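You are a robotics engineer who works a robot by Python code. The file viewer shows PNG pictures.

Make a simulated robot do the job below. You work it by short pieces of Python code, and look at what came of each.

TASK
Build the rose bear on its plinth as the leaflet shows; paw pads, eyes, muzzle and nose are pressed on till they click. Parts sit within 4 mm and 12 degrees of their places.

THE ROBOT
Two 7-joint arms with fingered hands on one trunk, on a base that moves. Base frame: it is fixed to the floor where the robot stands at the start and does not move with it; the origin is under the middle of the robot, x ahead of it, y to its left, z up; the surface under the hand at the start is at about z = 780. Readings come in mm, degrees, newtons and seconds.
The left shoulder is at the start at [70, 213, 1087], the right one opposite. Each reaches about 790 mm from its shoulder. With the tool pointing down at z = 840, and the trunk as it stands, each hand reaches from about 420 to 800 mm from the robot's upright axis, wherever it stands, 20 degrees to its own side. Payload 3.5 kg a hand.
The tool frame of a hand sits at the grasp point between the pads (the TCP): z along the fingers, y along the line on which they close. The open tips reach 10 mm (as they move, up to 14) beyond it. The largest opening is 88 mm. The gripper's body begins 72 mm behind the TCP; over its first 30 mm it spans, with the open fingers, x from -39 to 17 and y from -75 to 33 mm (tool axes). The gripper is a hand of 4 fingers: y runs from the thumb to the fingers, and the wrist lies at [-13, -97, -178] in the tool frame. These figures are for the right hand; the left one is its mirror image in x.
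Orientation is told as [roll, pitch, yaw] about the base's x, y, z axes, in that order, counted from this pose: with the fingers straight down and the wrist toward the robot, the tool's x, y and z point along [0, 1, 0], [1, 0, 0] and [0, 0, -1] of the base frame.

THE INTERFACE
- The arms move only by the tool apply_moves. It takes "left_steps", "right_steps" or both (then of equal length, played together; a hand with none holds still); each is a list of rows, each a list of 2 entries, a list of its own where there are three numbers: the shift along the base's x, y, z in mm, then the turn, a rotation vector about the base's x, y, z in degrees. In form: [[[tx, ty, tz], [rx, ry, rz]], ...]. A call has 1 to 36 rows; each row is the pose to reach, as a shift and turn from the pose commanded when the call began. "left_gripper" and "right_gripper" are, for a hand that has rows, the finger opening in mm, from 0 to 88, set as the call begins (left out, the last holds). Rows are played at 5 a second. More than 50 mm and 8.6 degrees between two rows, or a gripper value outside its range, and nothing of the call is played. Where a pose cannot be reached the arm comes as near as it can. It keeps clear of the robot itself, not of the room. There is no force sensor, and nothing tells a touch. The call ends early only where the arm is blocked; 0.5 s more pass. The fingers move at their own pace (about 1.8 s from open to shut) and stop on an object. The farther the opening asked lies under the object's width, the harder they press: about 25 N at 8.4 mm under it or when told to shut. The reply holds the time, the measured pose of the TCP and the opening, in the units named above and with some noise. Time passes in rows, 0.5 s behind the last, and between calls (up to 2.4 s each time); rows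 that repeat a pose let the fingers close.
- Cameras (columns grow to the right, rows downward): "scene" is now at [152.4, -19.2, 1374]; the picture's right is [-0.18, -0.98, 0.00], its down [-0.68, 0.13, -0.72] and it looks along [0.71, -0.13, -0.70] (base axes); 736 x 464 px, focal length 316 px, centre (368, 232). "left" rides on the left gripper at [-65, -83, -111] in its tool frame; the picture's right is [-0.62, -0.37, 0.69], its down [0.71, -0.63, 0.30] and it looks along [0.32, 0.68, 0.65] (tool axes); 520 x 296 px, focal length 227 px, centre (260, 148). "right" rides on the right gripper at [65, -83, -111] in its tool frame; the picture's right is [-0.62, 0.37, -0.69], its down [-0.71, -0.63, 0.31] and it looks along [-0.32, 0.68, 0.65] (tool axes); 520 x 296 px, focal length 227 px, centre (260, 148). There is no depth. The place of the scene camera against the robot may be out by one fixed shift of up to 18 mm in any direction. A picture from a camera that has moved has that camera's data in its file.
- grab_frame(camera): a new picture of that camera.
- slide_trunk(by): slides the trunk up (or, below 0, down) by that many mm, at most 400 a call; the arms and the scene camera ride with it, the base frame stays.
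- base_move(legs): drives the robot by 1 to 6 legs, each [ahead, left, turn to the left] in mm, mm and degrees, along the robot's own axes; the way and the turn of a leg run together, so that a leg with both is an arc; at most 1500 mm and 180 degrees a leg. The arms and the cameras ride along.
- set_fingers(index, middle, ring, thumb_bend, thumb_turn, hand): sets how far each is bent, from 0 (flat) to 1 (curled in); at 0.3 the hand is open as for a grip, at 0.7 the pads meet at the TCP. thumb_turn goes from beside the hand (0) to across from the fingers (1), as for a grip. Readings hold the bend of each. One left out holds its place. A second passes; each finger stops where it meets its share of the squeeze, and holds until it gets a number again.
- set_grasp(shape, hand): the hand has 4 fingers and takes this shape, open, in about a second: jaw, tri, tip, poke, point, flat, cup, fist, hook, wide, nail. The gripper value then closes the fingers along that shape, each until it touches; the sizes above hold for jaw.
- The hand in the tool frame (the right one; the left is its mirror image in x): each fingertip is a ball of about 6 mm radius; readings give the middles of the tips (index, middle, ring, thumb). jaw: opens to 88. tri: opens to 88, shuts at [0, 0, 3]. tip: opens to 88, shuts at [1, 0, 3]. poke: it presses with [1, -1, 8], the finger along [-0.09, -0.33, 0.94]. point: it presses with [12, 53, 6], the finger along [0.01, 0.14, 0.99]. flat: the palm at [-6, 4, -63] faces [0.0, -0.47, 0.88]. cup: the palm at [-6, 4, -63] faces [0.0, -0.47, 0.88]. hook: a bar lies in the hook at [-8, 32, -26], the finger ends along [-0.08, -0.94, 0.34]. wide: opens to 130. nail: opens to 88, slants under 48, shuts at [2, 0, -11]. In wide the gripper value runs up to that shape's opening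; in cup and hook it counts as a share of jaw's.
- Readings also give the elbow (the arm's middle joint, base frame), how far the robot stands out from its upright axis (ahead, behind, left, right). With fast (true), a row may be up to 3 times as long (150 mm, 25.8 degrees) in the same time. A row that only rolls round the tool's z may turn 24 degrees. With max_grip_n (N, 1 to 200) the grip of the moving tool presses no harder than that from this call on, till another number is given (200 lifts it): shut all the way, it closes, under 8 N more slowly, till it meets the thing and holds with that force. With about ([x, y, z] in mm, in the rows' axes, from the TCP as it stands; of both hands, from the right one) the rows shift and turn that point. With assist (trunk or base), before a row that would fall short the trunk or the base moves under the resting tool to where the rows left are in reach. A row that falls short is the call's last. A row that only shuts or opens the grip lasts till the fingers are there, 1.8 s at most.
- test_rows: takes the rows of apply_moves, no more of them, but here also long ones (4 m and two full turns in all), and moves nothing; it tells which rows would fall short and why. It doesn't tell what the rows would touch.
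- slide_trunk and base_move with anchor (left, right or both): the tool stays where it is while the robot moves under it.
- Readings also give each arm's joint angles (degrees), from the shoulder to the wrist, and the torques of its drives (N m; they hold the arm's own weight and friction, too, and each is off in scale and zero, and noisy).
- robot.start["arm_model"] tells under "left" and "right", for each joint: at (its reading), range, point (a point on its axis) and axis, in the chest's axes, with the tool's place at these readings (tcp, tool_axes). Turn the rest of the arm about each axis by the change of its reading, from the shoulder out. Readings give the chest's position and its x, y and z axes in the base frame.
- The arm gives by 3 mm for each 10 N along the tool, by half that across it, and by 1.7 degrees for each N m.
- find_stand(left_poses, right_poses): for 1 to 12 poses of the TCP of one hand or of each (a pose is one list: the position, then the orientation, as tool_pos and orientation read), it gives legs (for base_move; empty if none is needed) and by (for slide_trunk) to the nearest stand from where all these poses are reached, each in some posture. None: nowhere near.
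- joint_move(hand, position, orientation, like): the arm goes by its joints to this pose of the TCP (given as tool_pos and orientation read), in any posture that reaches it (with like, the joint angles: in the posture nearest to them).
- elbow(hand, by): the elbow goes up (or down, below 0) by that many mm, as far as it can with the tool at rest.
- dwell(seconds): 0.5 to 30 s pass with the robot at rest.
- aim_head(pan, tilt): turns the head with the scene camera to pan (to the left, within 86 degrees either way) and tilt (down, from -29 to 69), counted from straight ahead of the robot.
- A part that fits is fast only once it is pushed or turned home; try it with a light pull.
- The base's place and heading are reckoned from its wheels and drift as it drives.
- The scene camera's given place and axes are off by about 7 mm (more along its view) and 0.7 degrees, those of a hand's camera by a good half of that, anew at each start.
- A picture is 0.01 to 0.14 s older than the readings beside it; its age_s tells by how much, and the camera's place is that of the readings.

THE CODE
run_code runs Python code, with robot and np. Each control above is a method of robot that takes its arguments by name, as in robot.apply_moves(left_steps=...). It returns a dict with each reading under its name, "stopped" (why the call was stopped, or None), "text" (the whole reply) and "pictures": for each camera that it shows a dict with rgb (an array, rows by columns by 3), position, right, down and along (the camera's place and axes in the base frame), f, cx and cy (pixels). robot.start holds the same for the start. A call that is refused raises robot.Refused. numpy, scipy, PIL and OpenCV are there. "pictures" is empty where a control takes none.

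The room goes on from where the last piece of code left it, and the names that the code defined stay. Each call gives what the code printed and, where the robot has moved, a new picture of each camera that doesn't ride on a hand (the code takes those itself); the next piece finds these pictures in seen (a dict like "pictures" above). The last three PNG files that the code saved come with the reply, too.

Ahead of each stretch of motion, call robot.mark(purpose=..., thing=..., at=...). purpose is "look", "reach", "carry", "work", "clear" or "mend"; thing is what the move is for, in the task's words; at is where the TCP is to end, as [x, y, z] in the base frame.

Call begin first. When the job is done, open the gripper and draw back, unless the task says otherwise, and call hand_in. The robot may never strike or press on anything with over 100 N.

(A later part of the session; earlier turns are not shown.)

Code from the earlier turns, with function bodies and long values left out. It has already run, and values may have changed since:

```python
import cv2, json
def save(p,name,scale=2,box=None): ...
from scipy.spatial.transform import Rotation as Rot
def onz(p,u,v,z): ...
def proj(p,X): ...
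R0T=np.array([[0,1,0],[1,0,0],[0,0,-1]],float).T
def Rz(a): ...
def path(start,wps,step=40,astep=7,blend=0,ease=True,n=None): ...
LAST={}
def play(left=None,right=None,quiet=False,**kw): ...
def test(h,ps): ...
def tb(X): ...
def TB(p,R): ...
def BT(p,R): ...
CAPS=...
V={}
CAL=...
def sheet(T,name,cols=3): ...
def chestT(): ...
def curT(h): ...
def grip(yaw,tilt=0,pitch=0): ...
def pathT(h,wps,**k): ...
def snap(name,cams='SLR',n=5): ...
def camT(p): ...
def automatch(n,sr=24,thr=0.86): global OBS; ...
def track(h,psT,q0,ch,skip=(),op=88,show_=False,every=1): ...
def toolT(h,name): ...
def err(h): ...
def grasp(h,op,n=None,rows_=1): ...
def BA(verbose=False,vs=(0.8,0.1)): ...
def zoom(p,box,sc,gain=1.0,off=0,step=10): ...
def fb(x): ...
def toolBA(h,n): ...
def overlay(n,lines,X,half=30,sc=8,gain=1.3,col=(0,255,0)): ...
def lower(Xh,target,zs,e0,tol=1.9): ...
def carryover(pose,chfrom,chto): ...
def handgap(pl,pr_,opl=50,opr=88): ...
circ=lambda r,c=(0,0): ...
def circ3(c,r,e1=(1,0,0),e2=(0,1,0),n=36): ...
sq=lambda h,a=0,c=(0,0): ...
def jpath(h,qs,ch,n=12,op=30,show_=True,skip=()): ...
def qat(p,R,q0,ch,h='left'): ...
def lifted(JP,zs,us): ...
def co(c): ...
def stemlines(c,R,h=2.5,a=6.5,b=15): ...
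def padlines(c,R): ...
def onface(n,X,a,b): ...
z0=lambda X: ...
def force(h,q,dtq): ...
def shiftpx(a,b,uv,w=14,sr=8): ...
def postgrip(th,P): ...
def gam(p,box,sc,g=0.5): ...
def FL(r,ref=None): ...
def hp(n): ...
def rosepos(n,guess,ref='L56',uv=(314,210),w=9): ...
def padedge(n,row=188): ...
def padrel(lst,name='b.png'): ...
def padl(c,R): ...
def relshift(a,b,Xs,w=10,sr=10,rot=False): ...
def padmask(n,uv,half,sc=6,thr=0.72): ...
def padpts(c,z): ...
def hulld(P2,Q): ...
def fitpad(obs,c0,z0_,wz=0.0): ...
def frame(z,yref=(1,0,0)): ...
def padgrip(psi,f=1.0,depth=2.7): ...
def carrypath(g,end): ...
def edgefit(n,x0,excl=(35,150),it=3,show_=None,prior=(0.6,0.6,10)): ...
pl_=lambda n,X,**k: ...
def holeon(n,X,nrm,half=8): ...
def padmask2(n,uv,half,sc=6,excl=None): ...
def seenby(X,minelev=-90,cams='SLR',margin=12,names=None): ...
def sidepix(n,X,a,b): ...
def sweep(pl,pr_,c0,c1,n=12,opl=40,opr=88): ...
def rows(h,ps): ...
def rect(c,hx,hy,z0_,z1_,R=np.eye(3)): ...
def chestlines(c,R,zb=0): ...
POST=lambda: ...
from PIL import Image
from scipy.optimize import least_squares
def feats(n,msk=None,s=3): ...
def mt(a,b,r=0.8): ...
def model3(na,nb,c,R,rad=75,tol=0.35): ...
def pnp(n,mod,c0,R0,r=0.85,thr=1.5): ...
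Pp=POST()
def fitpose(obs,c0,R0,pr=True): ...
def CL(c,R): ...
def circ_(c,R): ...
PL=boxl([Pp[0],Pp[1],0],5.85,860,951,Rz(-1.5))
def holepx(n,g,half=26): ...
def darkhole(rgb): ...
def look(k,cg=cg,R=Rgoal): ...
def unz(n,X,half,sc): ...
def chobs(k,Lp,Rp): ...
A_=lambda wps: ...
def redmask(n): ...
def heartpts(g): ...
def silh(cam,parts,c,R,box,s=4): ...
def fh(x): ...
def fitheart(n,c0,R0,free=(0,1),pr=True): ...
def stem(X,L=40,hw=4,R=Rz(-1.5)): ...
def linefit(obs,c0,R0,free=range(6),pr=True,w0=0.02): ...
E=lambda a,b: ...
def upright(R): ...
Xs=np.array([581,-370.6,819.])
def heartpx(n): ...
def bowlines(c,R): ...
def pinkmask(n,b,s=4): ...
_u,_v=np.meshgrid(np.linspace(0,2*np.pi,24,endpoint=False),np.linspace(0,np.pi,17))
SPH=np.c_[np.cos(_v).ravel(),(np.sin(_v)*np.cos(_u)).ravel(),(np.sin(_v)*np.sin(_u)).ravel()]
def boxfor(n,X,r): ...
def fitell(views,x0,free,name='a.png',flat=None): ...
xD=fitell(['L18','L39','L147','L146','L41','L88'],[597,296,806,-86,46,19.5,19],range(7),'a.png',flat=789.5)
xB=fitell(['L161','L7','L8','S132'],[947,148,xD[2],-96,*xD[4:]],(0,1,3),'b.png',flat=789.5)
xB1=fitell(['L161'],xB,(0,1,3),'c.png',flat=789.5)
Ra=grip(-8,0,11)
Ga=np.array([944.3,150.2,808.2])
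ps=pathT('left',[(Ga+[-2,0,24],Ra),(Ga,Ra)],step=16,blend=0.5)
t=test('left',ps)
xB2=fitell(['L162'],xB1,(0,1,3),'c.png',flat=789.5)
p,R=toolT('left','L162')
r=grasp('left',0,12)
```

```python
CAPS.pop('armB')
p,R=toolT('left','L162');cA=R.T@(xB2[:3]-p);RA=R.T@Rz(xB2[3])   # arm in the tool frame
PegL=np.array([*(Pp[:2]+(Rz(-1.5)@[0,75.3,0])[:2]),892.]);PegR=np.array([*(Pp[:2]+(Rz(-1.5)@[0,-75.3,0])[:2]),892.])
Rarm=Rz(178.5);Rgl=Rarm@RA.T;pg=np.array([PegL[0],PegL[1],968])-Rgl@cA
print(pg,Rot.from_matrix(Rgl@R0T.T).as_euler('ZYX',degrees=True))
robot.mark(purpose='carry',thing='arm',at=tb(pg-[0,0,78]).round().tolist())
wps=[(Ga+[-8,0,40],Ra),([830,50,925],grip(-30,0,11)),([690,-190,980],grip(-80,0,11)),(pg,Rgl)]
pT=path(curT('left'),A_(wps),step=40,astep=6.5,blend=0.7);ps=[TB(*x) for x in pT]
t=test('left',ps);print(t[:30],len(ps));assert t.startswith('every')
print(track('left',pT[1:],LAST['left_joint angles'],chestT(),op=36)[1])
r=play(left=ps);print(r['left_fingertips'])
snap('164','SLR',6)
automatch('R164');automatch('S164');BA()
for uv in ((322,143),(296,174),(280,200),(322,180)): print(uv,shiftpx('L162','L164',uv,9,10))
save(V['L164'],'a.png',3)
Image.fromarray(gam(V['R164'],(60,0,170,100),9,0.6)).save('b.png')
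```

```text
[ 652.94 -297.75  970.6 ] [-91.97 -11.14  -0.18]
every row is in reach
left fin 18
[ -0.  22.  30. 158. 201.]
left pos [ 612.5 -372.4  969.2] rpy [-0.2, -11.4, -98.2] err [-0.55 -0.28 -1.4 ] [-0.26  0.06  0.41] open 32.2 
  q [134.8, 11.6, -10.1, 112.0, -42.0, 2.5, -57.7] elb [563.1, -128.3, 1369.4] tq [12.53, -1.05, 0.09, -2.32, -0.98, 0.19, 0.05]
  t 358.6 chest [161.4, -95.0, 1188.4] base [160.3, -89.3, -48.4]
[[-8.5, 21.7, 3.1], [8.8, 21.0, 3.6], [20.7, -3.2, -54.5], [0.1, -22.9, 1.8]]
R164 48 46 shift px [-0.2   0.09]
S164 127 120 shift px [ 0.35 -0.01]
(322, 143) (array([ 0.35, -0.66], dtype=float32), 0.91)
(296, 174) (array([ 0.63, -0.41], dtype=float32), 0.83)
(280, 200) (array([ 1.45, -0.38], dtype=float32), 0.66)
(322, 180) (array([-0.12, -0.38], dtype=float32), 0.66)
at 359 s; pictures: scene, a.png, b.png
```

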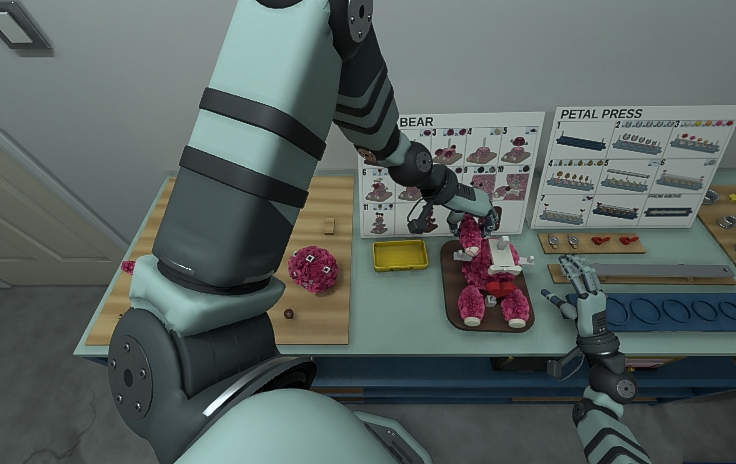

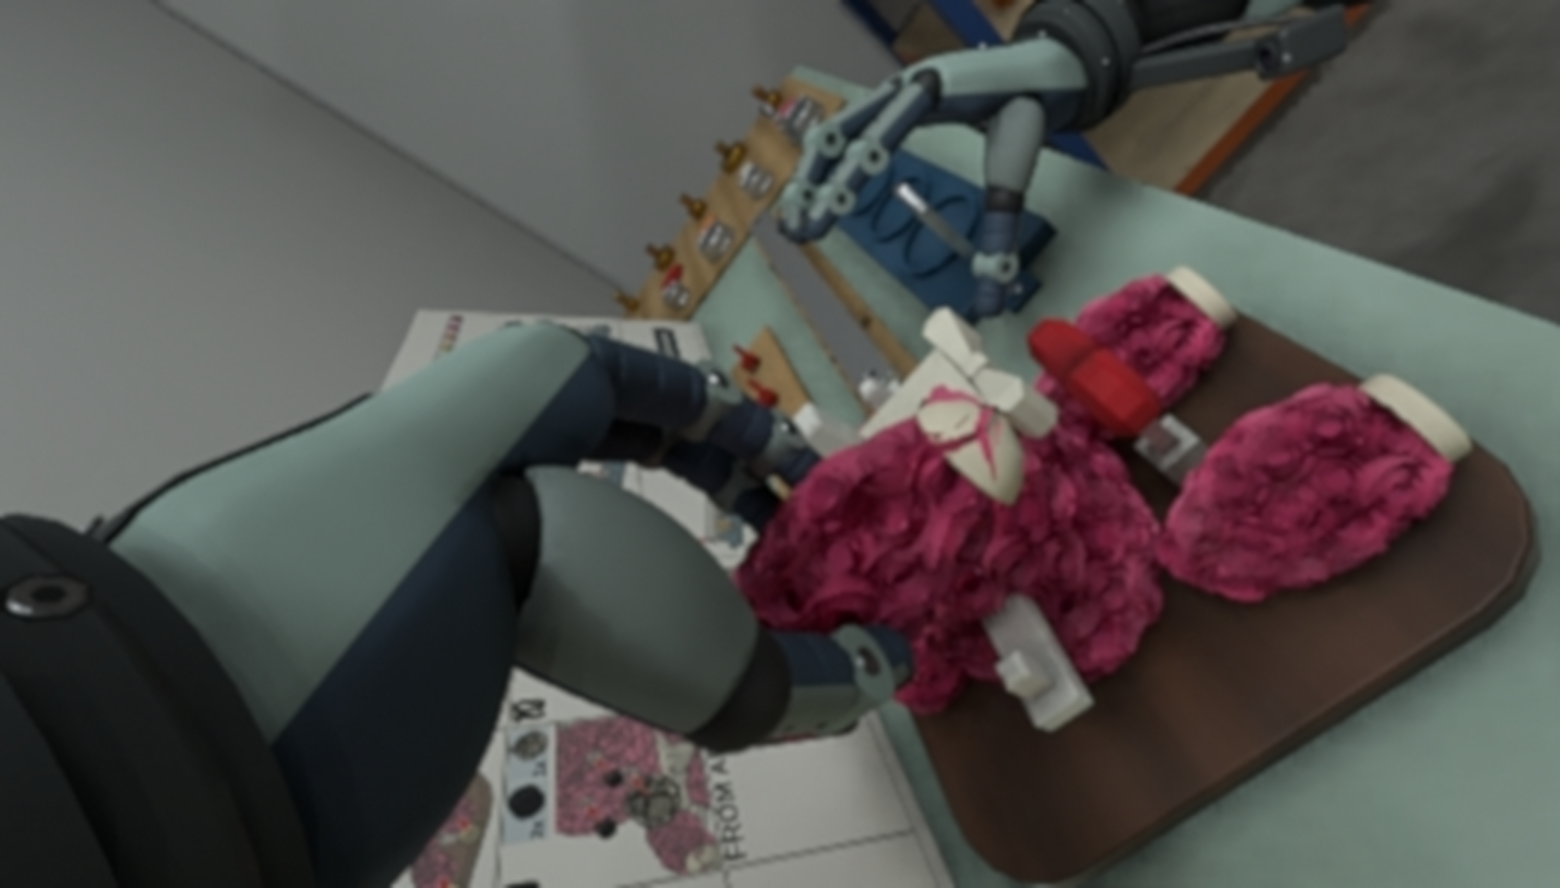

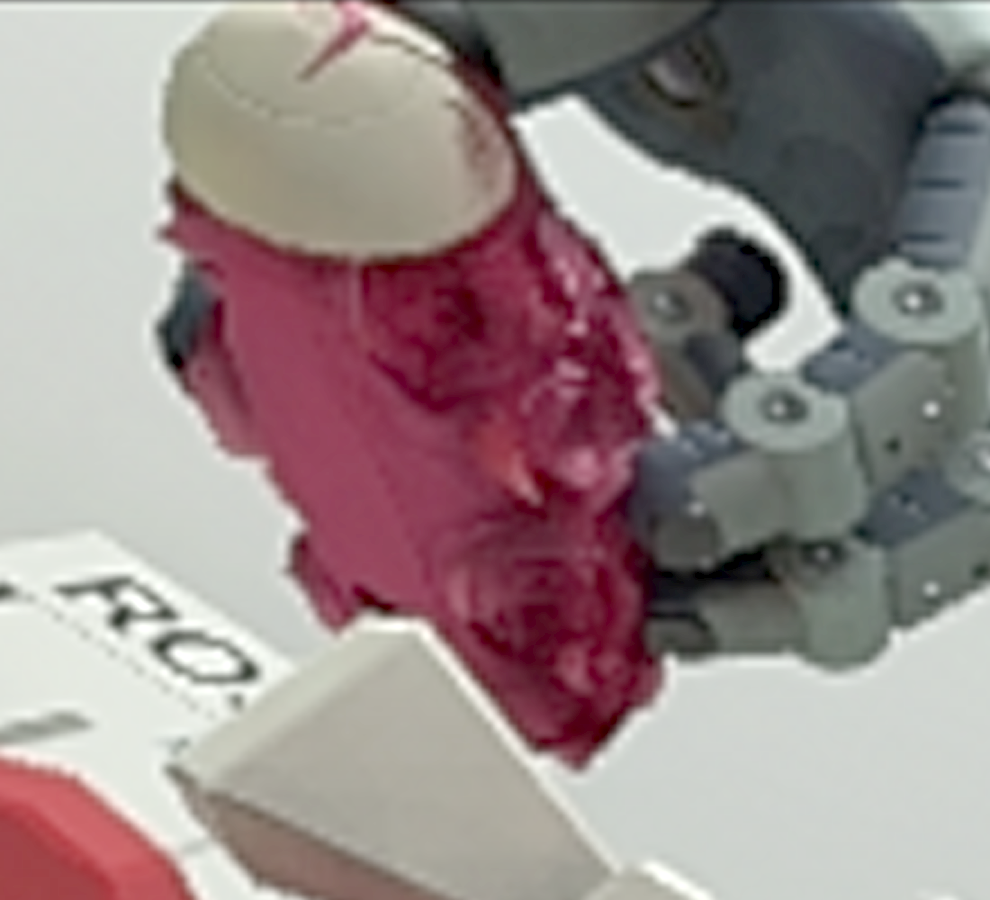

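```python
p,R=toolBA('left','L164');cN=p+R@cA;RN=R@RA;zb=cN[2]-14.2;print(cN,zb)
for xy in ((355,592),(395,598),(330,620)):
    X=onz(camT(V['R164']),60+xy[0]/9,xy[1]/9,zb);print(X,RN.T@(X-cN))
def ell(c,R,a=49,b=21,z=-14.2):
    t=np.linspace(0,2*np.pi,25);k=np.sqrt(1-(z/20.5)**2)*0.85;P=[c+R@[a*k*np.cos(x),b*k*np.sin(x),z] for x in t];return list(zip(P[:-1],P[1:]))
Ls=ell(cN,RN)+rect(cN,4.2,4.2,-14.2,-14.2,RN)+rect(cN+RN@[-20,0,0],4.2,4.2,-14.2,-14.2,RN)
Image.fromarray(overlay('R164',Ls,cN+[8,0,-14],half=40,sc=12,gain=2)).save('a.png')
Image.fromarray(overlay('L164',rect(PegL,4,4,-17.5,0,Rz(-1.5))+rect(PegL+[0,-8,0],8,16,-25,-17.5,Rz(-1.5)),PegL,half=30,sc=12,gain=1.3)).save('b.png')
```

```text
[ 650.2  -297.17  967.03] 952.8317067731972
[ 663.81 -293.66  952.83] [-13.56  -3.84 -14.16]
[ 659.55 -299.59  952.83] [ -9.41   2.18 -14.2 ]
[ 673.54 -287.82  952.83] [-23.17  -9.86 -14.12]
at 359 s; pictures: a.png, b.png
```

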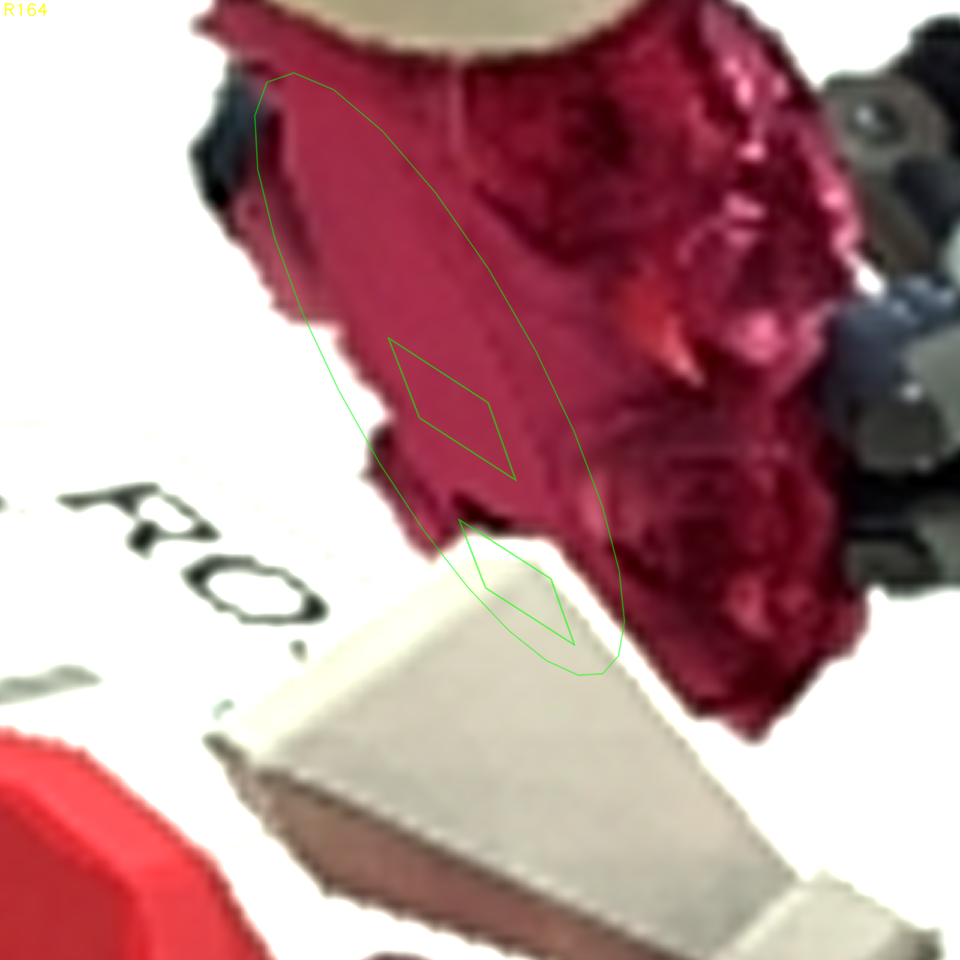

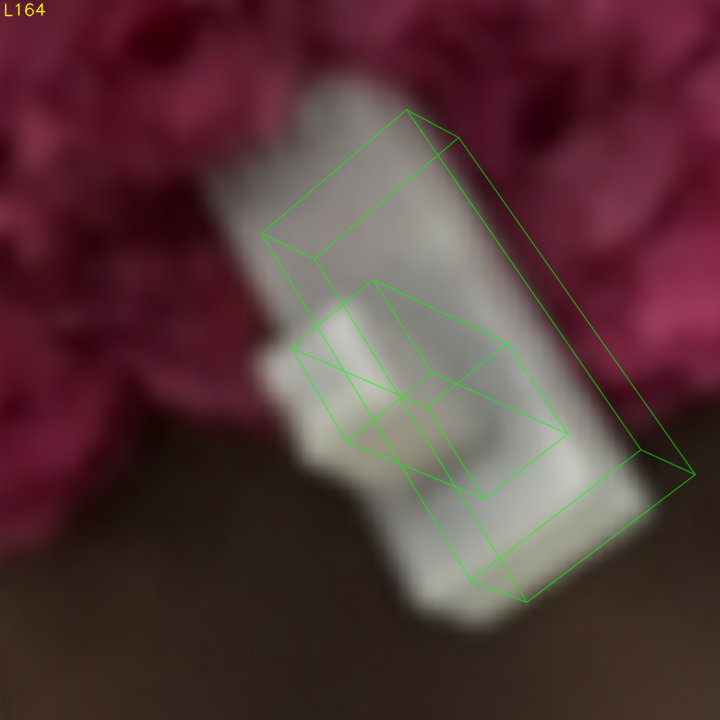

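```python
pc,Rc=curT('left')
r=play(left=pathT('left',[(pc+[-12.5,0.5,1],Rc)],step=12))
snap('165','SLR',8)
automatch('R165');automatch('S165');BA()
p,R=toolBA('left','L165');cN=p+R@cA;RN=R@RA
Ls=rect(cN+RN@[-17,0,0],4.2,4.2,-14.2,-14.2,RN)
def peglines(P,yaw,s): 
    R=Rz(yaw);return rect(P,3.8,3.8,-17.5,0,R)+rect(P+R@[0,-8.6*s,0],7.8,15.5,-25,-17.5,R)
PegL=np.array([656.3,-296.8,891.5])
sheet([overlay('R165',Ls,cN+RN@[-17,0,-14],half=20,sc=16,gain=2),overlay('L165',peglines(PegL,-3.5,1),PegL-[0,0,8],half=20,sc=16,gain=1.3),overlay('S161',peglines(PegL,-3.5,1),PegL-[0,0,8],half=10,sc=32,gain=1.1)],'a.png',3)
print(cN)
```

```text
left pos [ 599.9 -370.2  971.5] rpy [-0.2, -11.4, -98.1] err [-0.79 -0.02 -0.1 ] [-0.26  0.06  0.51] open 32.2 
  q [136.0, 11.0, -9.9, 114.8, -41.9, 4.1, -58.3] elb [556.9, -131.0, 1377.1] tq [12.25, -1.83, 0.47, -2.58, -0.85, 0.32, 0.08]
  t 359.3 chest [161.0, -95.0, 1188.4] base [160.3, -89.3, -48.4]
R165 48 46 shift px [-0.1   0.06]
S165 132 123 shift px [ 0.38 -0.06]
[ 639.07 -294.52  968.72]
at 359 s; pictures: scene, a.png
```

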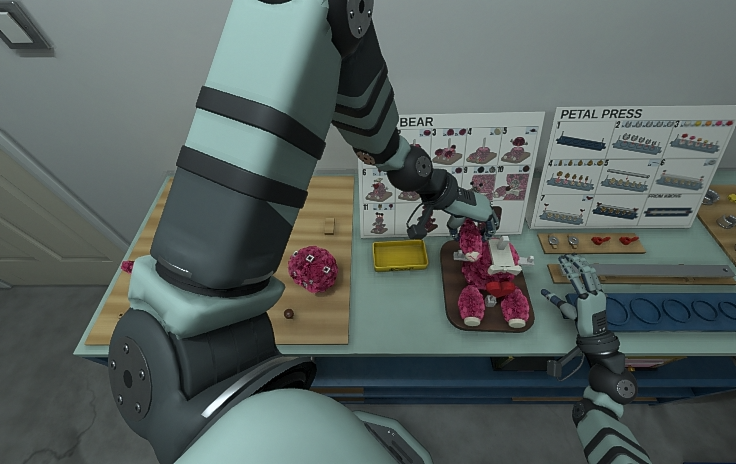

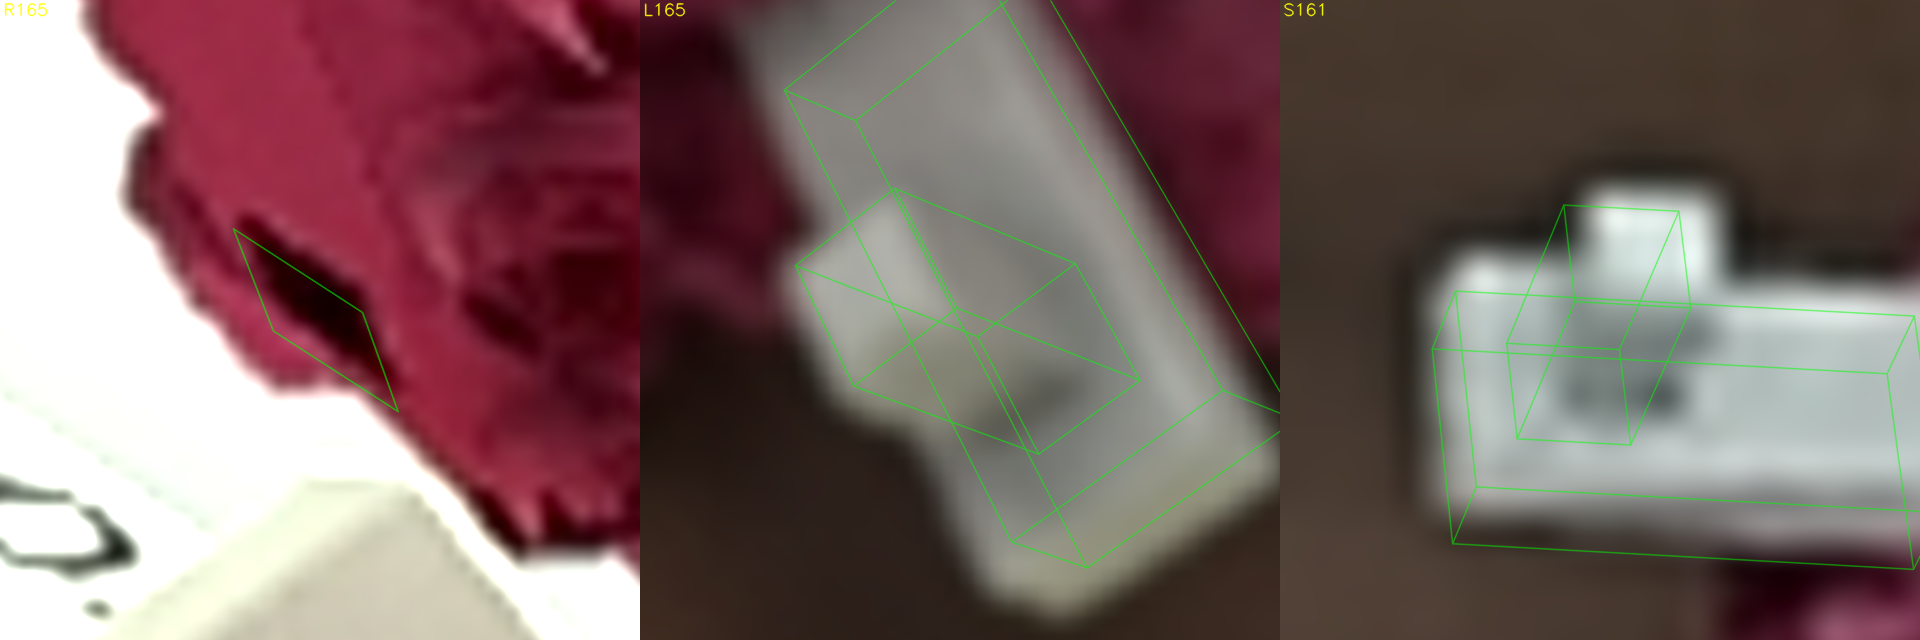

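```python
Ls=PL+rect(Xs,8.8,8.8,-21,0,Rz(-1.5))
T=[overlay('L165',Ls,[Pp[0],Pp[1],945],half=16,sc=16,gain=1.3),overlay('L165',Ls,Xs,half=16,sc=16,gain=1.5),overlay('S161',Ls,[Pp[0],Pp[1],945],half=8,sc=32,gain=1.0),
overlay('L145',peglines(PegL,-3.5,1),PegL-[0,0,8],half=32,sc=8,gain=1.3),overlay('R145',peglines(PegL,-3.5,1),PegL-[0,0,8],half=16,sc=16,gain=1.3),overlay('R145',peglines(PegR+[-2,0,0],-3.5,-1),PegR-[0,0,8],half=16,sc=16,gain=1.3)]
sheet(T,'a.png',3)
print(CAL['view'].get('L165'),CAL['view'].get('L164'))
```

```text
None None
at 359 s; pictures: a.png
```

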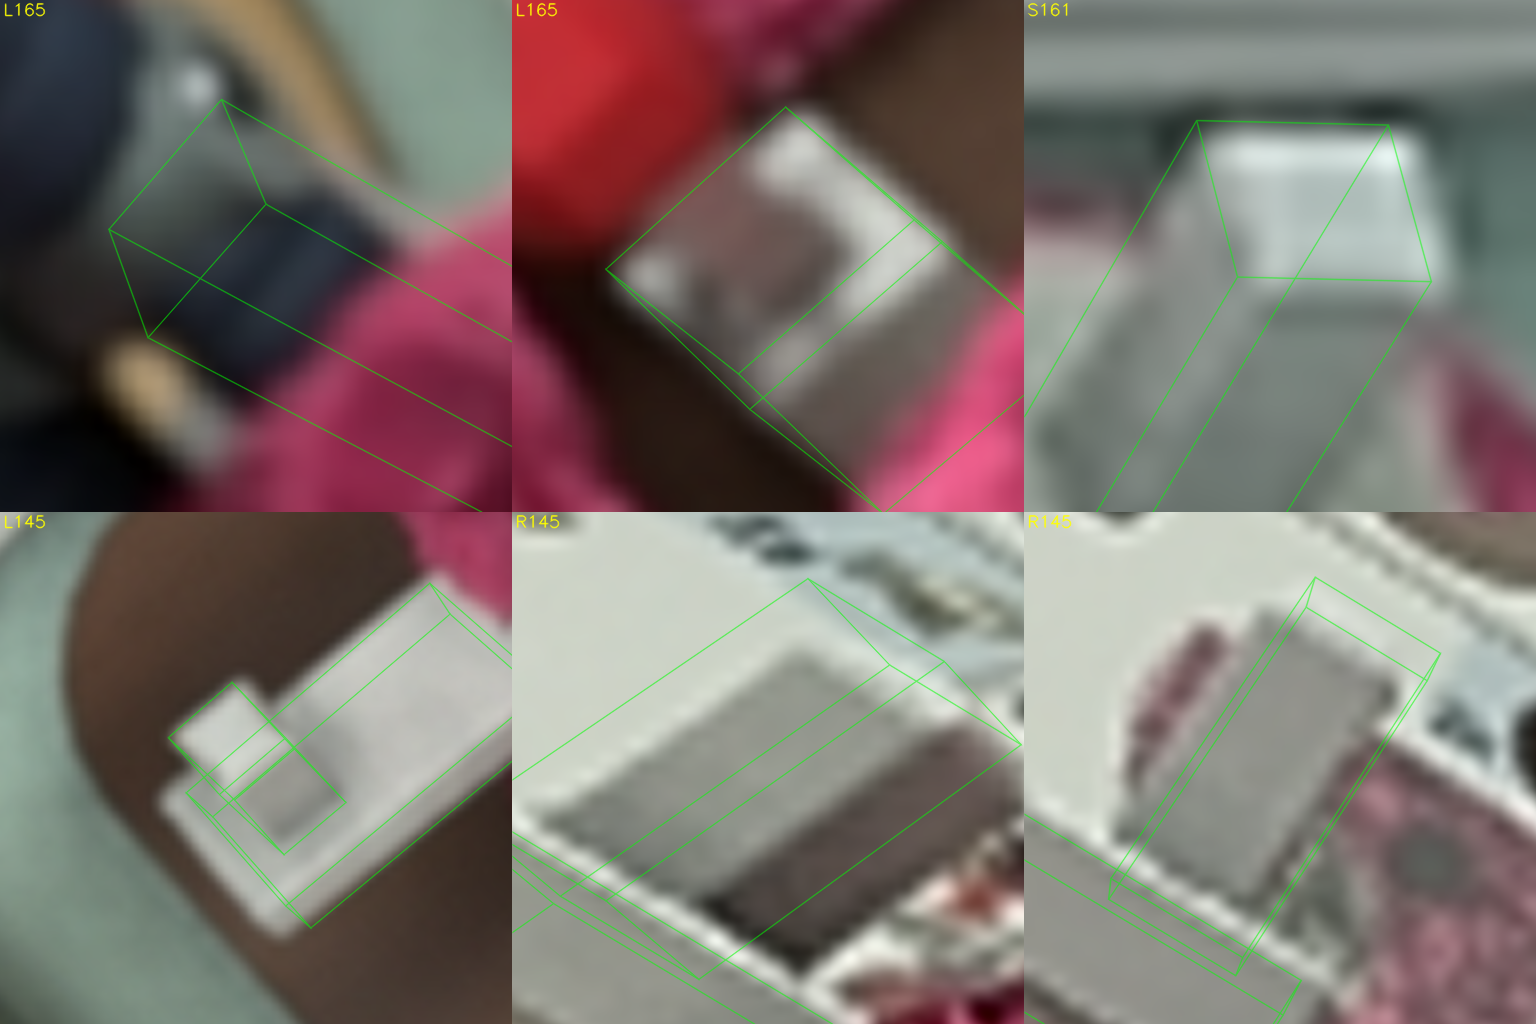

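```python
automatch('R145');BA()
def crop(n,X,half,sc,gain=1.2,g=None):
    u,v=proj(camT(V[n]),X);u,v=round(u),round(v);b=(u-half,v-half,u+half,v+half);t=(gam(V[n],b,sc,g) if g else zoom(V[n],b,sc,gain)).copy()
    cv2.putText(t,f'{n} {b[0]},{b[1]} x{sc}',(3,15),cv2.FONT_HERSHEY_SIMPLEX,0.55,(255,255,0),1,cv2.LINE_AA);return t
for n in ('S161','S154','S146'):
    cam=camT(V[n]);o=[]
    for P in (PegL+[0,-1.5,0.5],np.array([646,-445.3,892]),np.array([Pp[0],Pp[1],951])):
        u,v=proj(cam,P);f=zoom(V[n],(u-4,v-4,u+4,v+4),8)[...,1].astype(float)
        o.append((u,v))
    print(n,np.round(o,2))
PegL=np.array([657,-298.2,892]);PegR=np.array([645.5,-445.5,892]);Ls=peglines(PegL,-4.5,1)+peglines(PegR,-4.5,-1)+PL
T=[overlay('S161',Ls,PegL-[0,0,6],half=8,sc=32,gain=1.),overlay('S161',Ls,PegR-[0,0,6],half=8,sc=32,gain=1.),overlay('L164',Ls,PegR-[0,0,6],half=12.8,sc=20,gain=1.2),
overlay('R145',Ls,PegL-[0,0,8],half=16,sc=16,gain=1.3),overlay('R145',Ls,PegR-[0,0,8],half=16,sc=16,gain=1.3),overlay('R145',Ls,[Pp[0],Pp[1],945],half=16,sc=16,gain=1.3)]
sheet(T,'a.png',3)
```

```text
R145 65 61 shift px [-0.27  0.36]
S161 [[460.93 251.85]
 [531.88 256.21]
 [505.84 238.13]]
S154 [[460.87 251.86]
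 [531.83 256.21]
 [505.78 238.13]]
S146 [[461.13 251.84]
 [531.96 256.23]
 [505.99 238.15]]
at 359 s; pictures: a.png
```

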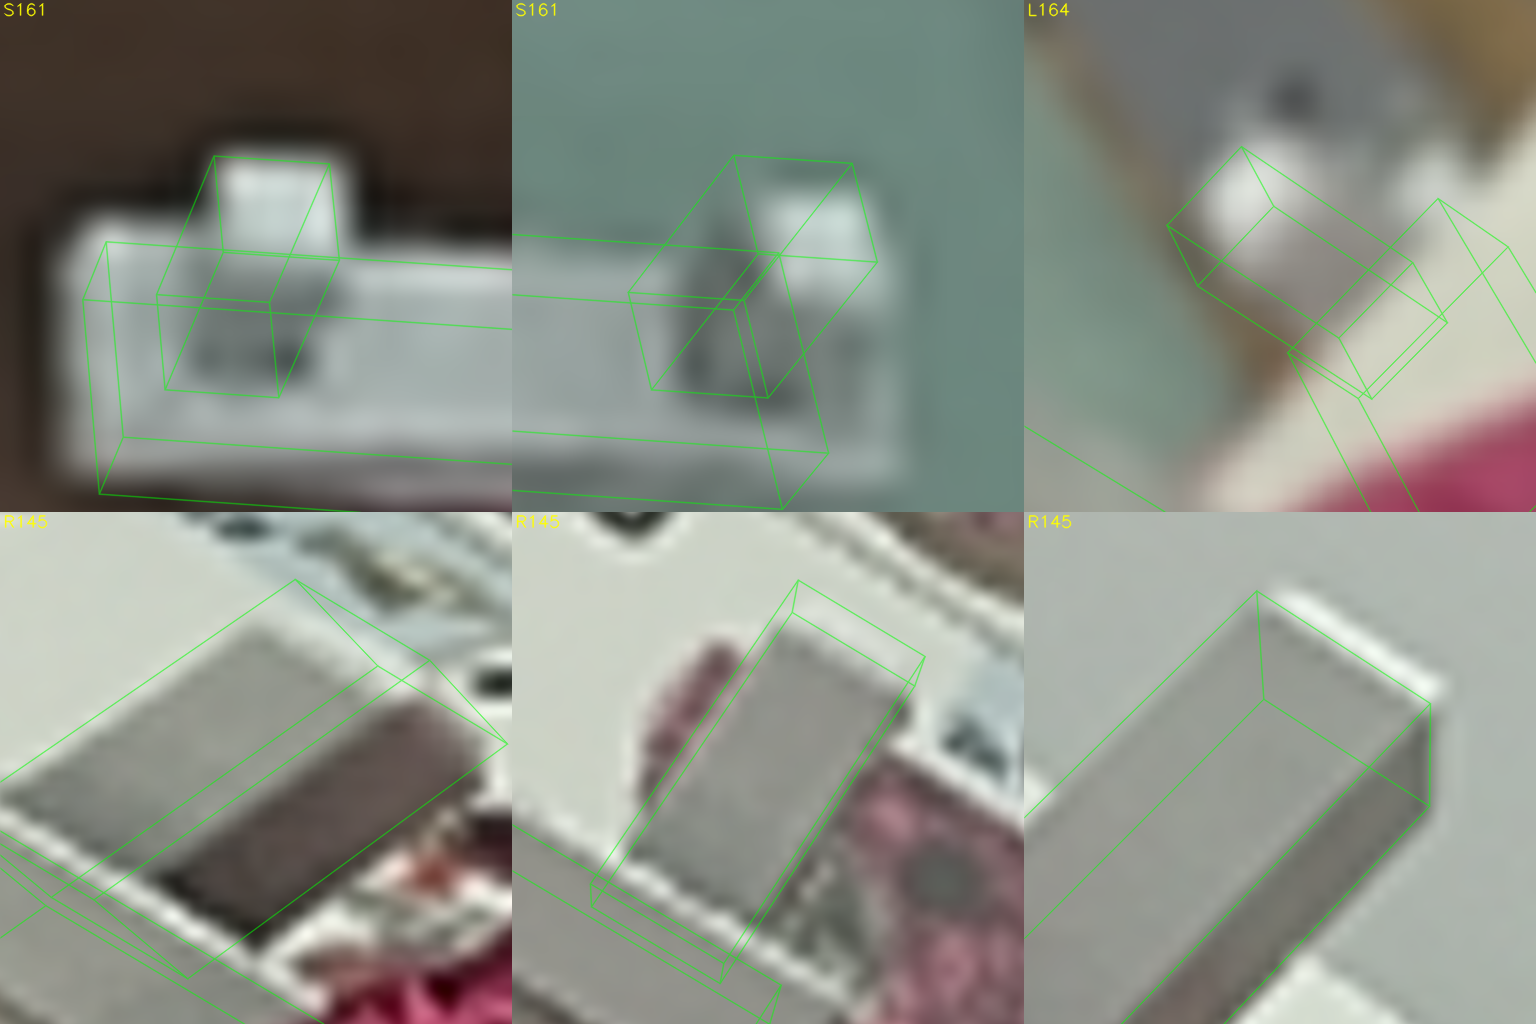

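```python
PegL=np.array([657.6,-298.4,892.5]);PegR=np.array([644.3,-445.6,892.5])
Xh=np.array([654.1,-296.5,954.5]);hA=RN.T@(Xh+[0,1.5,0]-cN);print(hA)
pc,Rc=curT('left');D=Rz(-2.5);p,R=toolBA('left','L165');p=p+[0,-1.5,0]
pg=pc+(np.array([PegL[0],PegL[1],903])+D@(p-Xh)-p);Rgl=D@Rc;print(pg-pc)
r=play(left=pathT('left',[(pg,Rgl)],step=18))
snap('166','SLR',5)
automatch('R166');automatch('S166');BA()
for uv in ((322,143),(296,174),(280,200),(322,180)): print(uv,shiftpx('L165','L166',uv,9,10))
Ls=peglines(PegL,-5.3,1)+rect(np.array([PegL[0],PegL[1],903]),4.2,4.2,0,0,Rz(-4))
Image.fromarray(overlay('L166',Ls,PegL-[10,0,-10],half=70,sc=7,gain=1.4)).save('a.png')
Image.fromarray(overlay('R166',Ls,PegL-[10,0,-20],half=50,sc=9,gain=1.8)).save('b.png')
print(toolT('left','L166')[0]-toolT('left','L165')[0])
```

```text
[-15.04   0.12 -14.21]
[  3.49  -1.24 -51.5 ]
left pos [ 603.5 -373.2  918.8] rpy [-0.3, -11.3, -101.0] err [-0.51 -1.39 -1.3 ] [-0.14  0.15  0.09] open 32.8 
  q [125.7, 12.5, -8.6, 108.9, -43.7, 5.1, -63.3] elb [581.7, -146.6, 1334.7] tq [12.54, -0.86, 0.52, -2.17, -1.07, 0.17, 0.07]
  t 360.7 chest [161.5, -95.2, 1188.4] base [160.3, -89.3, -48.4]
R166 43 40 shift px [-0.14  0.04]
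S166 151 147 shift px [ 0.33 -0.03]
(322, 143) (array([-1.06, -0.34], dtype=float32), 0.85)
(296, 174) (array([-0.32, -0.15], dtype=float32), 0.89)
(280, 200) (array([-0.09,  0.04], dtype=float32), 0.99)
(322, 180) (array([-0.86, -0.2 ], dtype=float32), 0.75)
[  3.07  -1.46 -51.36]
at 361 s; pictures: scene, a.png, b.png
```

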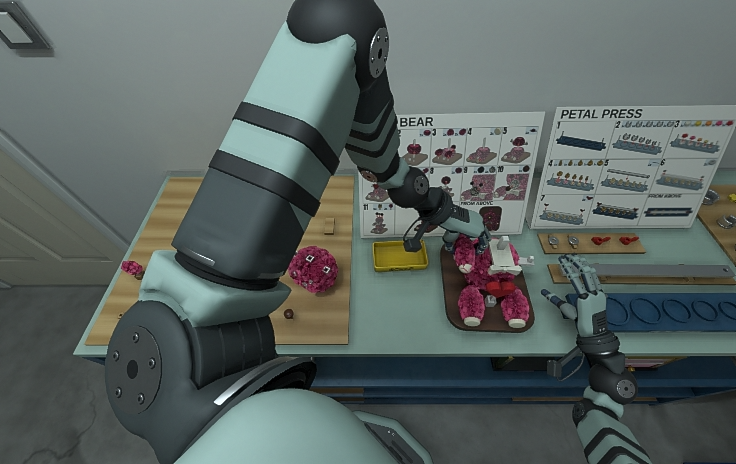

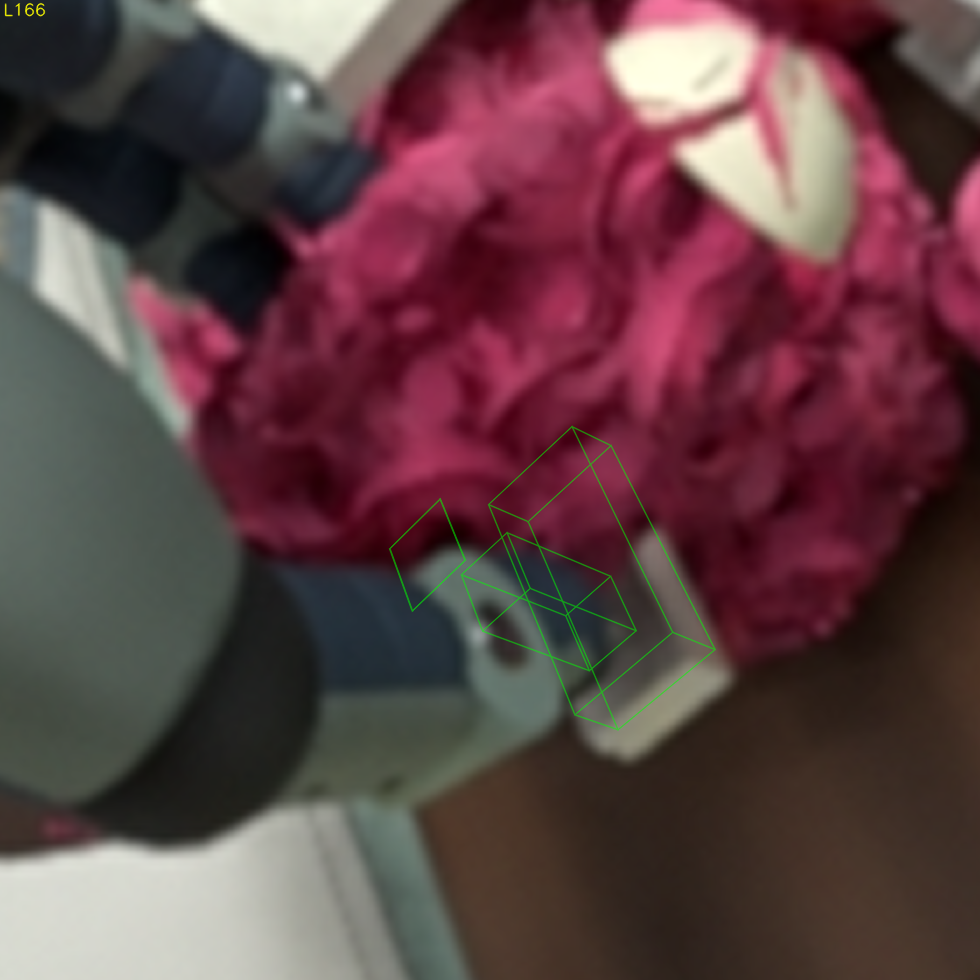

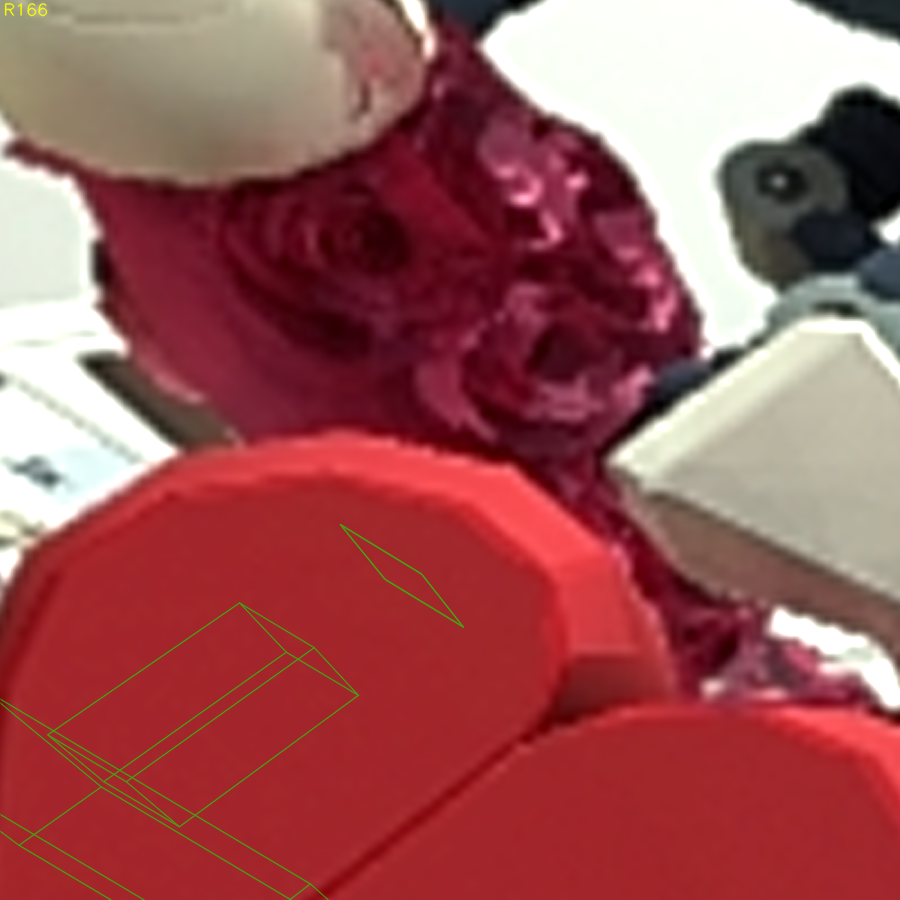

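```python
pc,Rc=curT('left');tq0=np.array(LAST['left_joint torques'])
r=play(left=[TB(pc+[0.3,-0.3,-d],Rc) for d in (5,9,12,14.5,17)],quiet=True);FL(r,tq0);print(r['left_fingertips'])
snap('167','SLR',4);err('left')
for uv in ((322,143),(296,174),(280,200),(322,180)): print(uv,shiftpx('L166','L167',uv,9,10))
sheet([zoom(V[n],(220,110,370,250),5,1.4) for n in ('L166','L167')],'a.png',2)
```

```text
F [-0.5  1.3  1. ]
[[-7.5, 22.0, 2.6], [8.8, 21.0, 3.6], [20.7, -3.2, -54.5], [0.0, -25.0, 1.9]]
left at [ 642.3  -297.98  902.95] err [-1.79  0.84 -0.14] [-0.02  0.21 -0.09]
(322, 143) (array([0.08, 0.07], dtype=float32), 0.96)
(296, 174) (array([0.16, 0.  ], dtype=float32), 0.97)
(280, 200) (array([ 0.04, -0.03], dtype=float32), 0.98)
(322, 180) (array([-0.15, -0.13], dtype=float32), 0.81)
at 362 s; pictures: scene, a.png
```

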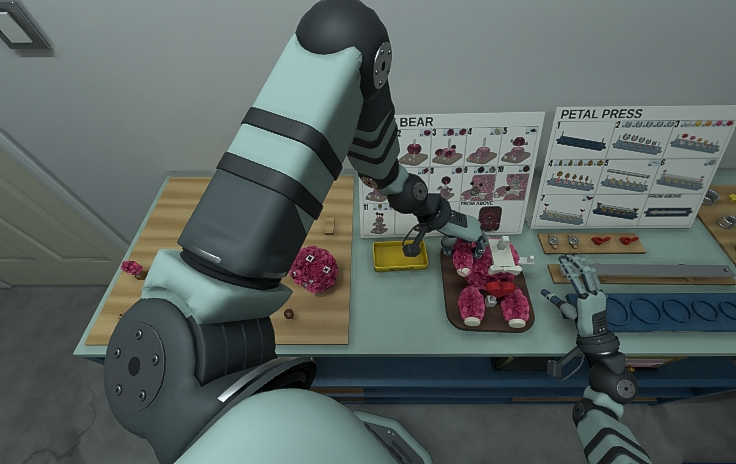

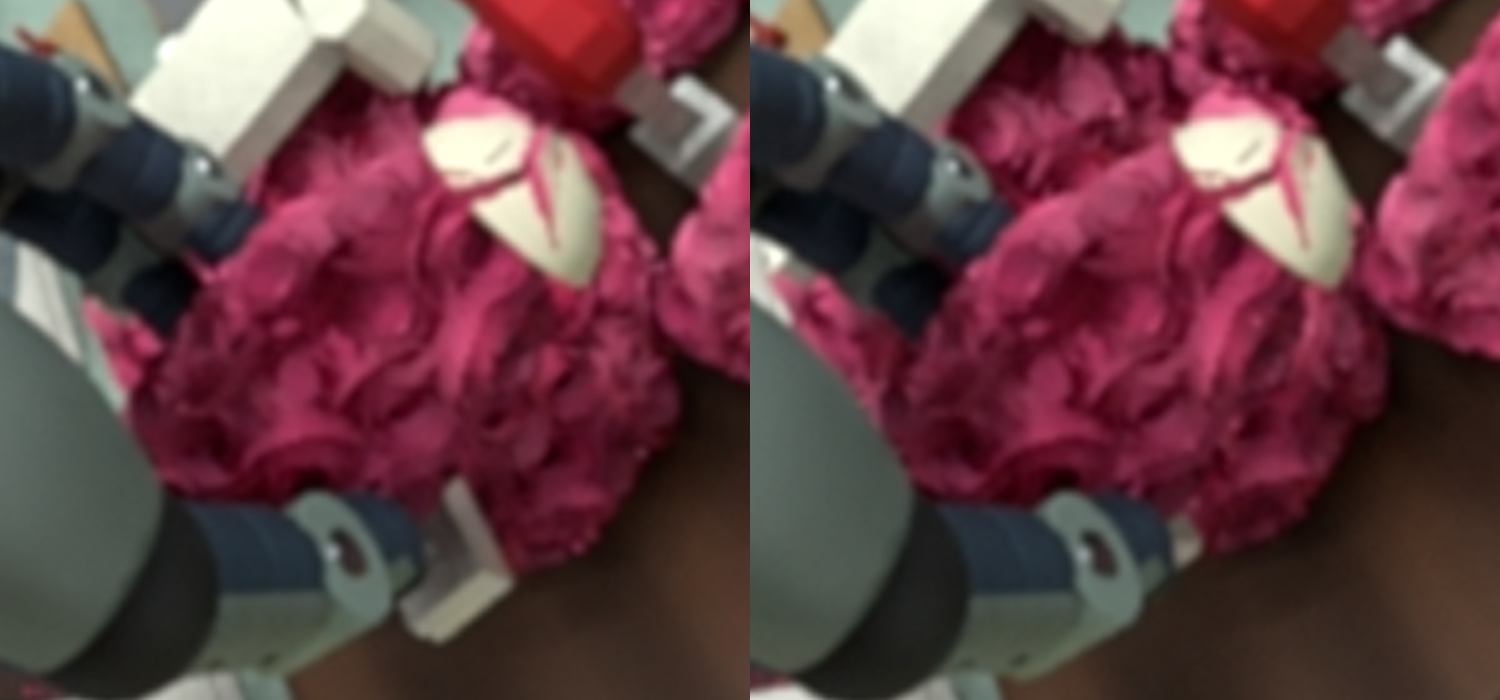

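```python
pc,Rc=curT('left');X=np.array([Pp[0],Pp[1],0])
def rot(a,dz): D=Rz(a);return TB(X+D@(pc-X)+[0,0,dz],D@Rc)
r=play(left=[rot(0.4,-3),rot(1.2,-6),rot(2.4,-8),rot(3.4,-9.5)],quiet=True);FL(r,tq0);print(r['left_fingertips'])
snap('168','SLR',6);err('left');automatch('R168');automatch('S168');BA()
for uv in ((322,143),(296,174),(280,200),(322,180)): print(uv,shiftpx('L166','L168',uv,9,10))
def pegsat(yaw): 
    R=Rz(yaw);c=np.array([Pp[0],Pp[1],892.5]);return c+R@[0,73.7,0],c+R@[0,-73.7,0]
a,b=pegsat(-1.5);Ls=peglines(b,-1.5,-1)+PL
sheet([overlay(n,Ls,b-[0,0,6],half=8,sc=32,gain=1.) for n in ('S161','S168')]+[zoom(V['L168'],(230,120,358,248),4,1.4)],'a.png',3)
print(shiftpx('S166','S168',(531,258),5,4),shiftpx('S166','S168',(506,238),5,4),shiftpx('S166','S168',(517,323),6,4))
```

```text
F [-1.5  0.5  0.9]
[[-7.5, 22.0, 2.6], [8.8, 21.0, 3.6], [20.7, -3.2, -54.5], [1.3, -24.9, 2.2]]
left at [ 637.69 -299.14  893.19] err [-2.08  0.23 -0.41] [ 0.01 -0.08  0.05]
R168 41 40 shift px [-0.15  0.04]
S168 152 149 shift px [ 0.38 -0.03]
(322, 143) (array([1.67, 1.93], dtype=float32), 0.97)
(296, 174) (array([1.02, 1.05], dtype=float32), 0.9)
(280, 200) (array([0.02, 0.82], dtype=float32), 0.94)
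(322, 180) (array([0.2 , 1.82], dtype=float32), 0.64)
(array([-0.23, -1.97], dtype=float32), 0.92) (array([0.08, 0.  ], dtype=float32), 0.97) (array([-0.02, -0.01], dtype=float32), 0.99)
at 363 s; pictures: scene, a.png
```

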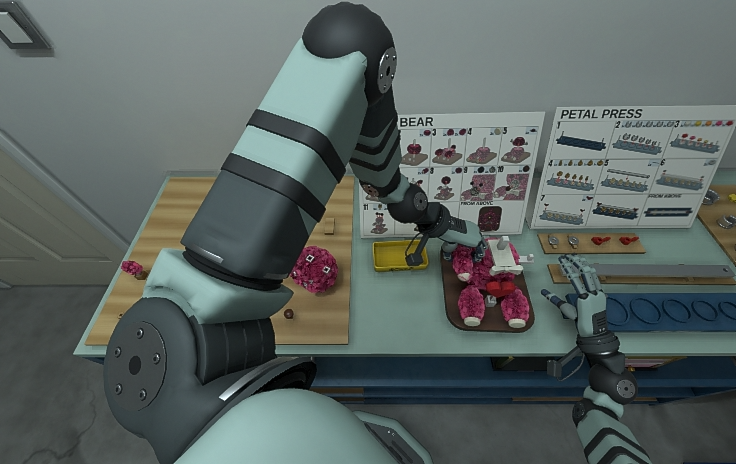

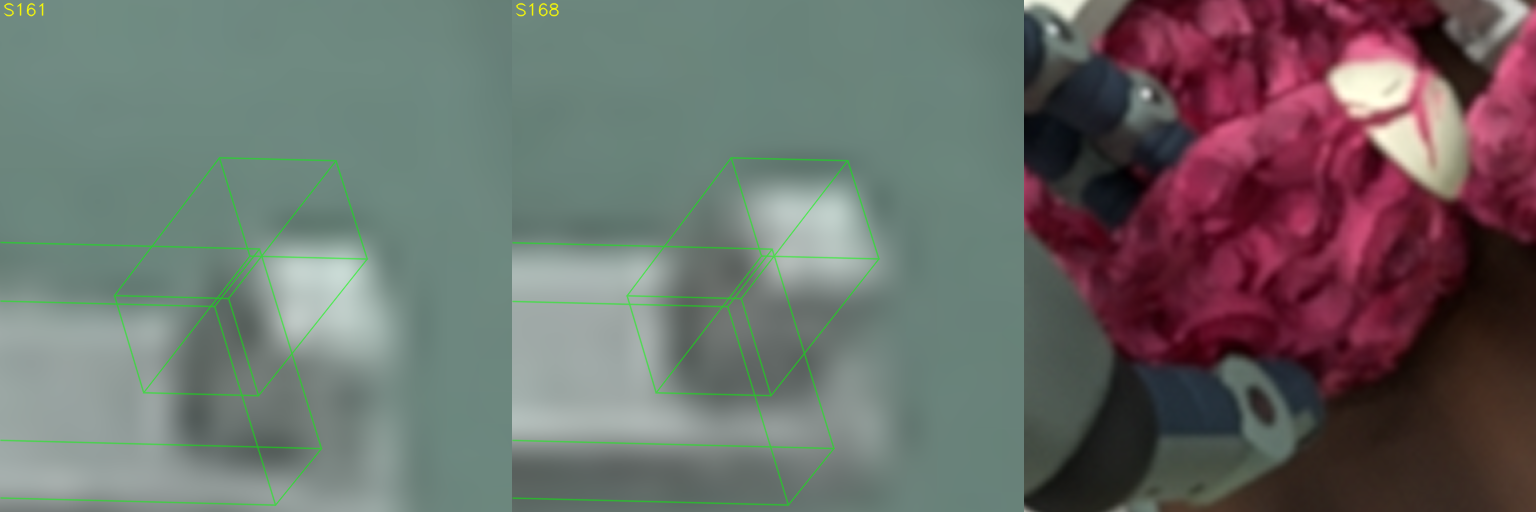

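```python
CAPS['armL']=([610,-298,890],[668,-298,890],20)
pc,Rc=curT('left');prc,Rrc=curT('right')
Ra=grip(6.8);Ga=np.array([598.3,296.6,807.5])
pre=[TB(pc,Rc),TB(pc+[0,0.5,2],Rc)]
wps=[(pc+[0,8,50],Rc),([690,-100,965],grip(-62,0,5)),([660,170,930],grip(-10)),(Ga+[2,-6,60],Ra),(Ga+[0,0,42],Ra)]
pT=path((pc+[0,0.5,2],Rc),A_(wps),step=42,astep=7,blend=0.7);ps=[TB(*x) for x in pT]
t=test('left',pre+ps+[TB(Ga,Ra)]);print(t[:300],len(pre+ps))
print(track('left',pT+[(Ga,Ra)],LAST['left_joint angles'],chestT(),skip=('armD','armL'),op=46,show_=True,every=2)[1])
pr2=pathT('right',[(prc+[-55,0,0],Rrc)],step=12);print(test('right',pr2)[:100])
print(track('right',[BT(*x) for x in pr2],LAST['right_joint angles'],chestT(),op=88,show_=True,every=2)[1])
```

```text
every row is in reach
left fingertips at the last pose, as now bent (base frame): [[648.0, 218.0, 804.0], [648.0, 233.0, 804.0], [623.0, 246.0, 862.0], [602.0, 226.0, 805.0]] 21
0 [ 640. -293.  915.] [126.  21.  -0. 112. -32.   7. -67.] 0.0 [('chest', 15), ('brk', 20)] [('brk', 172)] 210
2 [ 654. -237.  949.] [139.  42.   6. 122.  -9.   6. -72.] 0.0 [('brk', 59), ('chest', 80)] [('head', 204)] 237
4 [ 675. -158.  958.] [156.  51. -10. 130.  -2.   8. -71.] 0.0 [('brk', 116), ('head', 133)] [('head', 195)] 243
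6 [687. -81. 962.] [162.  38. -35. 134. -20.  10. -67.] 0.0 [('head', 87), ('leaflet', 135)] [('head', 195)] 219
8 [680. -10. 953.] [154.  30. -55. 139. -42.  15. -66.] 0.0 [('head', 56), ('leaflet', 151)] [('head', 196)] 202
10 [672.  61. 944.] [146.  31. -70. 140. -58.  17. -66.] 0.0 [('head', 59), ('crown', 116)] [('head', 206)] 216
12 [664. 132. 935.] [145.  37. -81. 138. -63.  19. -63.] 0.0 [('head', 83), ('crown', 92)] [('head', 223)] 232
14 [644. 201. 914.] [147.  47. -90. 134. -65.  21. -61.] 0.0 [('crown', 87), ('muz', 109)] [('muz', 227)] 244
16 [612. 266. 878.] [149.  61. -99. 126. -70.  24. -60.] 0.0 [('ear2', 54), ('front', 63)] [('front', 197)] 257
18 [598. 297. 850.] [146.  69. -99. 119. -72.  27. -58.] 0.0 [('ear2', 19), ('front', 32)] [('front', 171)] 262
19 [598. 297. 808.] [138.  75. -87. 113. -70.  31. -57.] 0.0 [('front', 1), ('ear2', 8)] [('front', 131)] 266
[ -0.   4.   1. 131. 202.]
every row is in reach
right fingertips at the last pose, as now bent (base frame): [[489.0, -527.0, 
0 [ 588. -469.  902.] [ 44.  15.  89.  37. -65. -43. -82.] 0.0 [('legR', 26), ('table', 35)] [('table', 37)] 148
2 [ 569. -469.  902.] [  39.   24.  101.   56.  -47.  -47. -100.] 0.0 [('legR', 26), ('table', 42)] [('table', 52)] 167
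4 [ 549. -469.  902.] [  37.   28.  103.   62.  -45.  -46. -103.] 0.0 [('legR', 28), ('padR', 43)] [('table', 69)] 174
6 [ 538. -469.  902.] [  36.   30.  102.   65.  -45.  -46. -103.] 0.0 [('legR', 32), ('padR', 41)] [('table', 79)] 179
[ -0.  19.  26.  37. 148.]
at 363 s; pictures: scene
```

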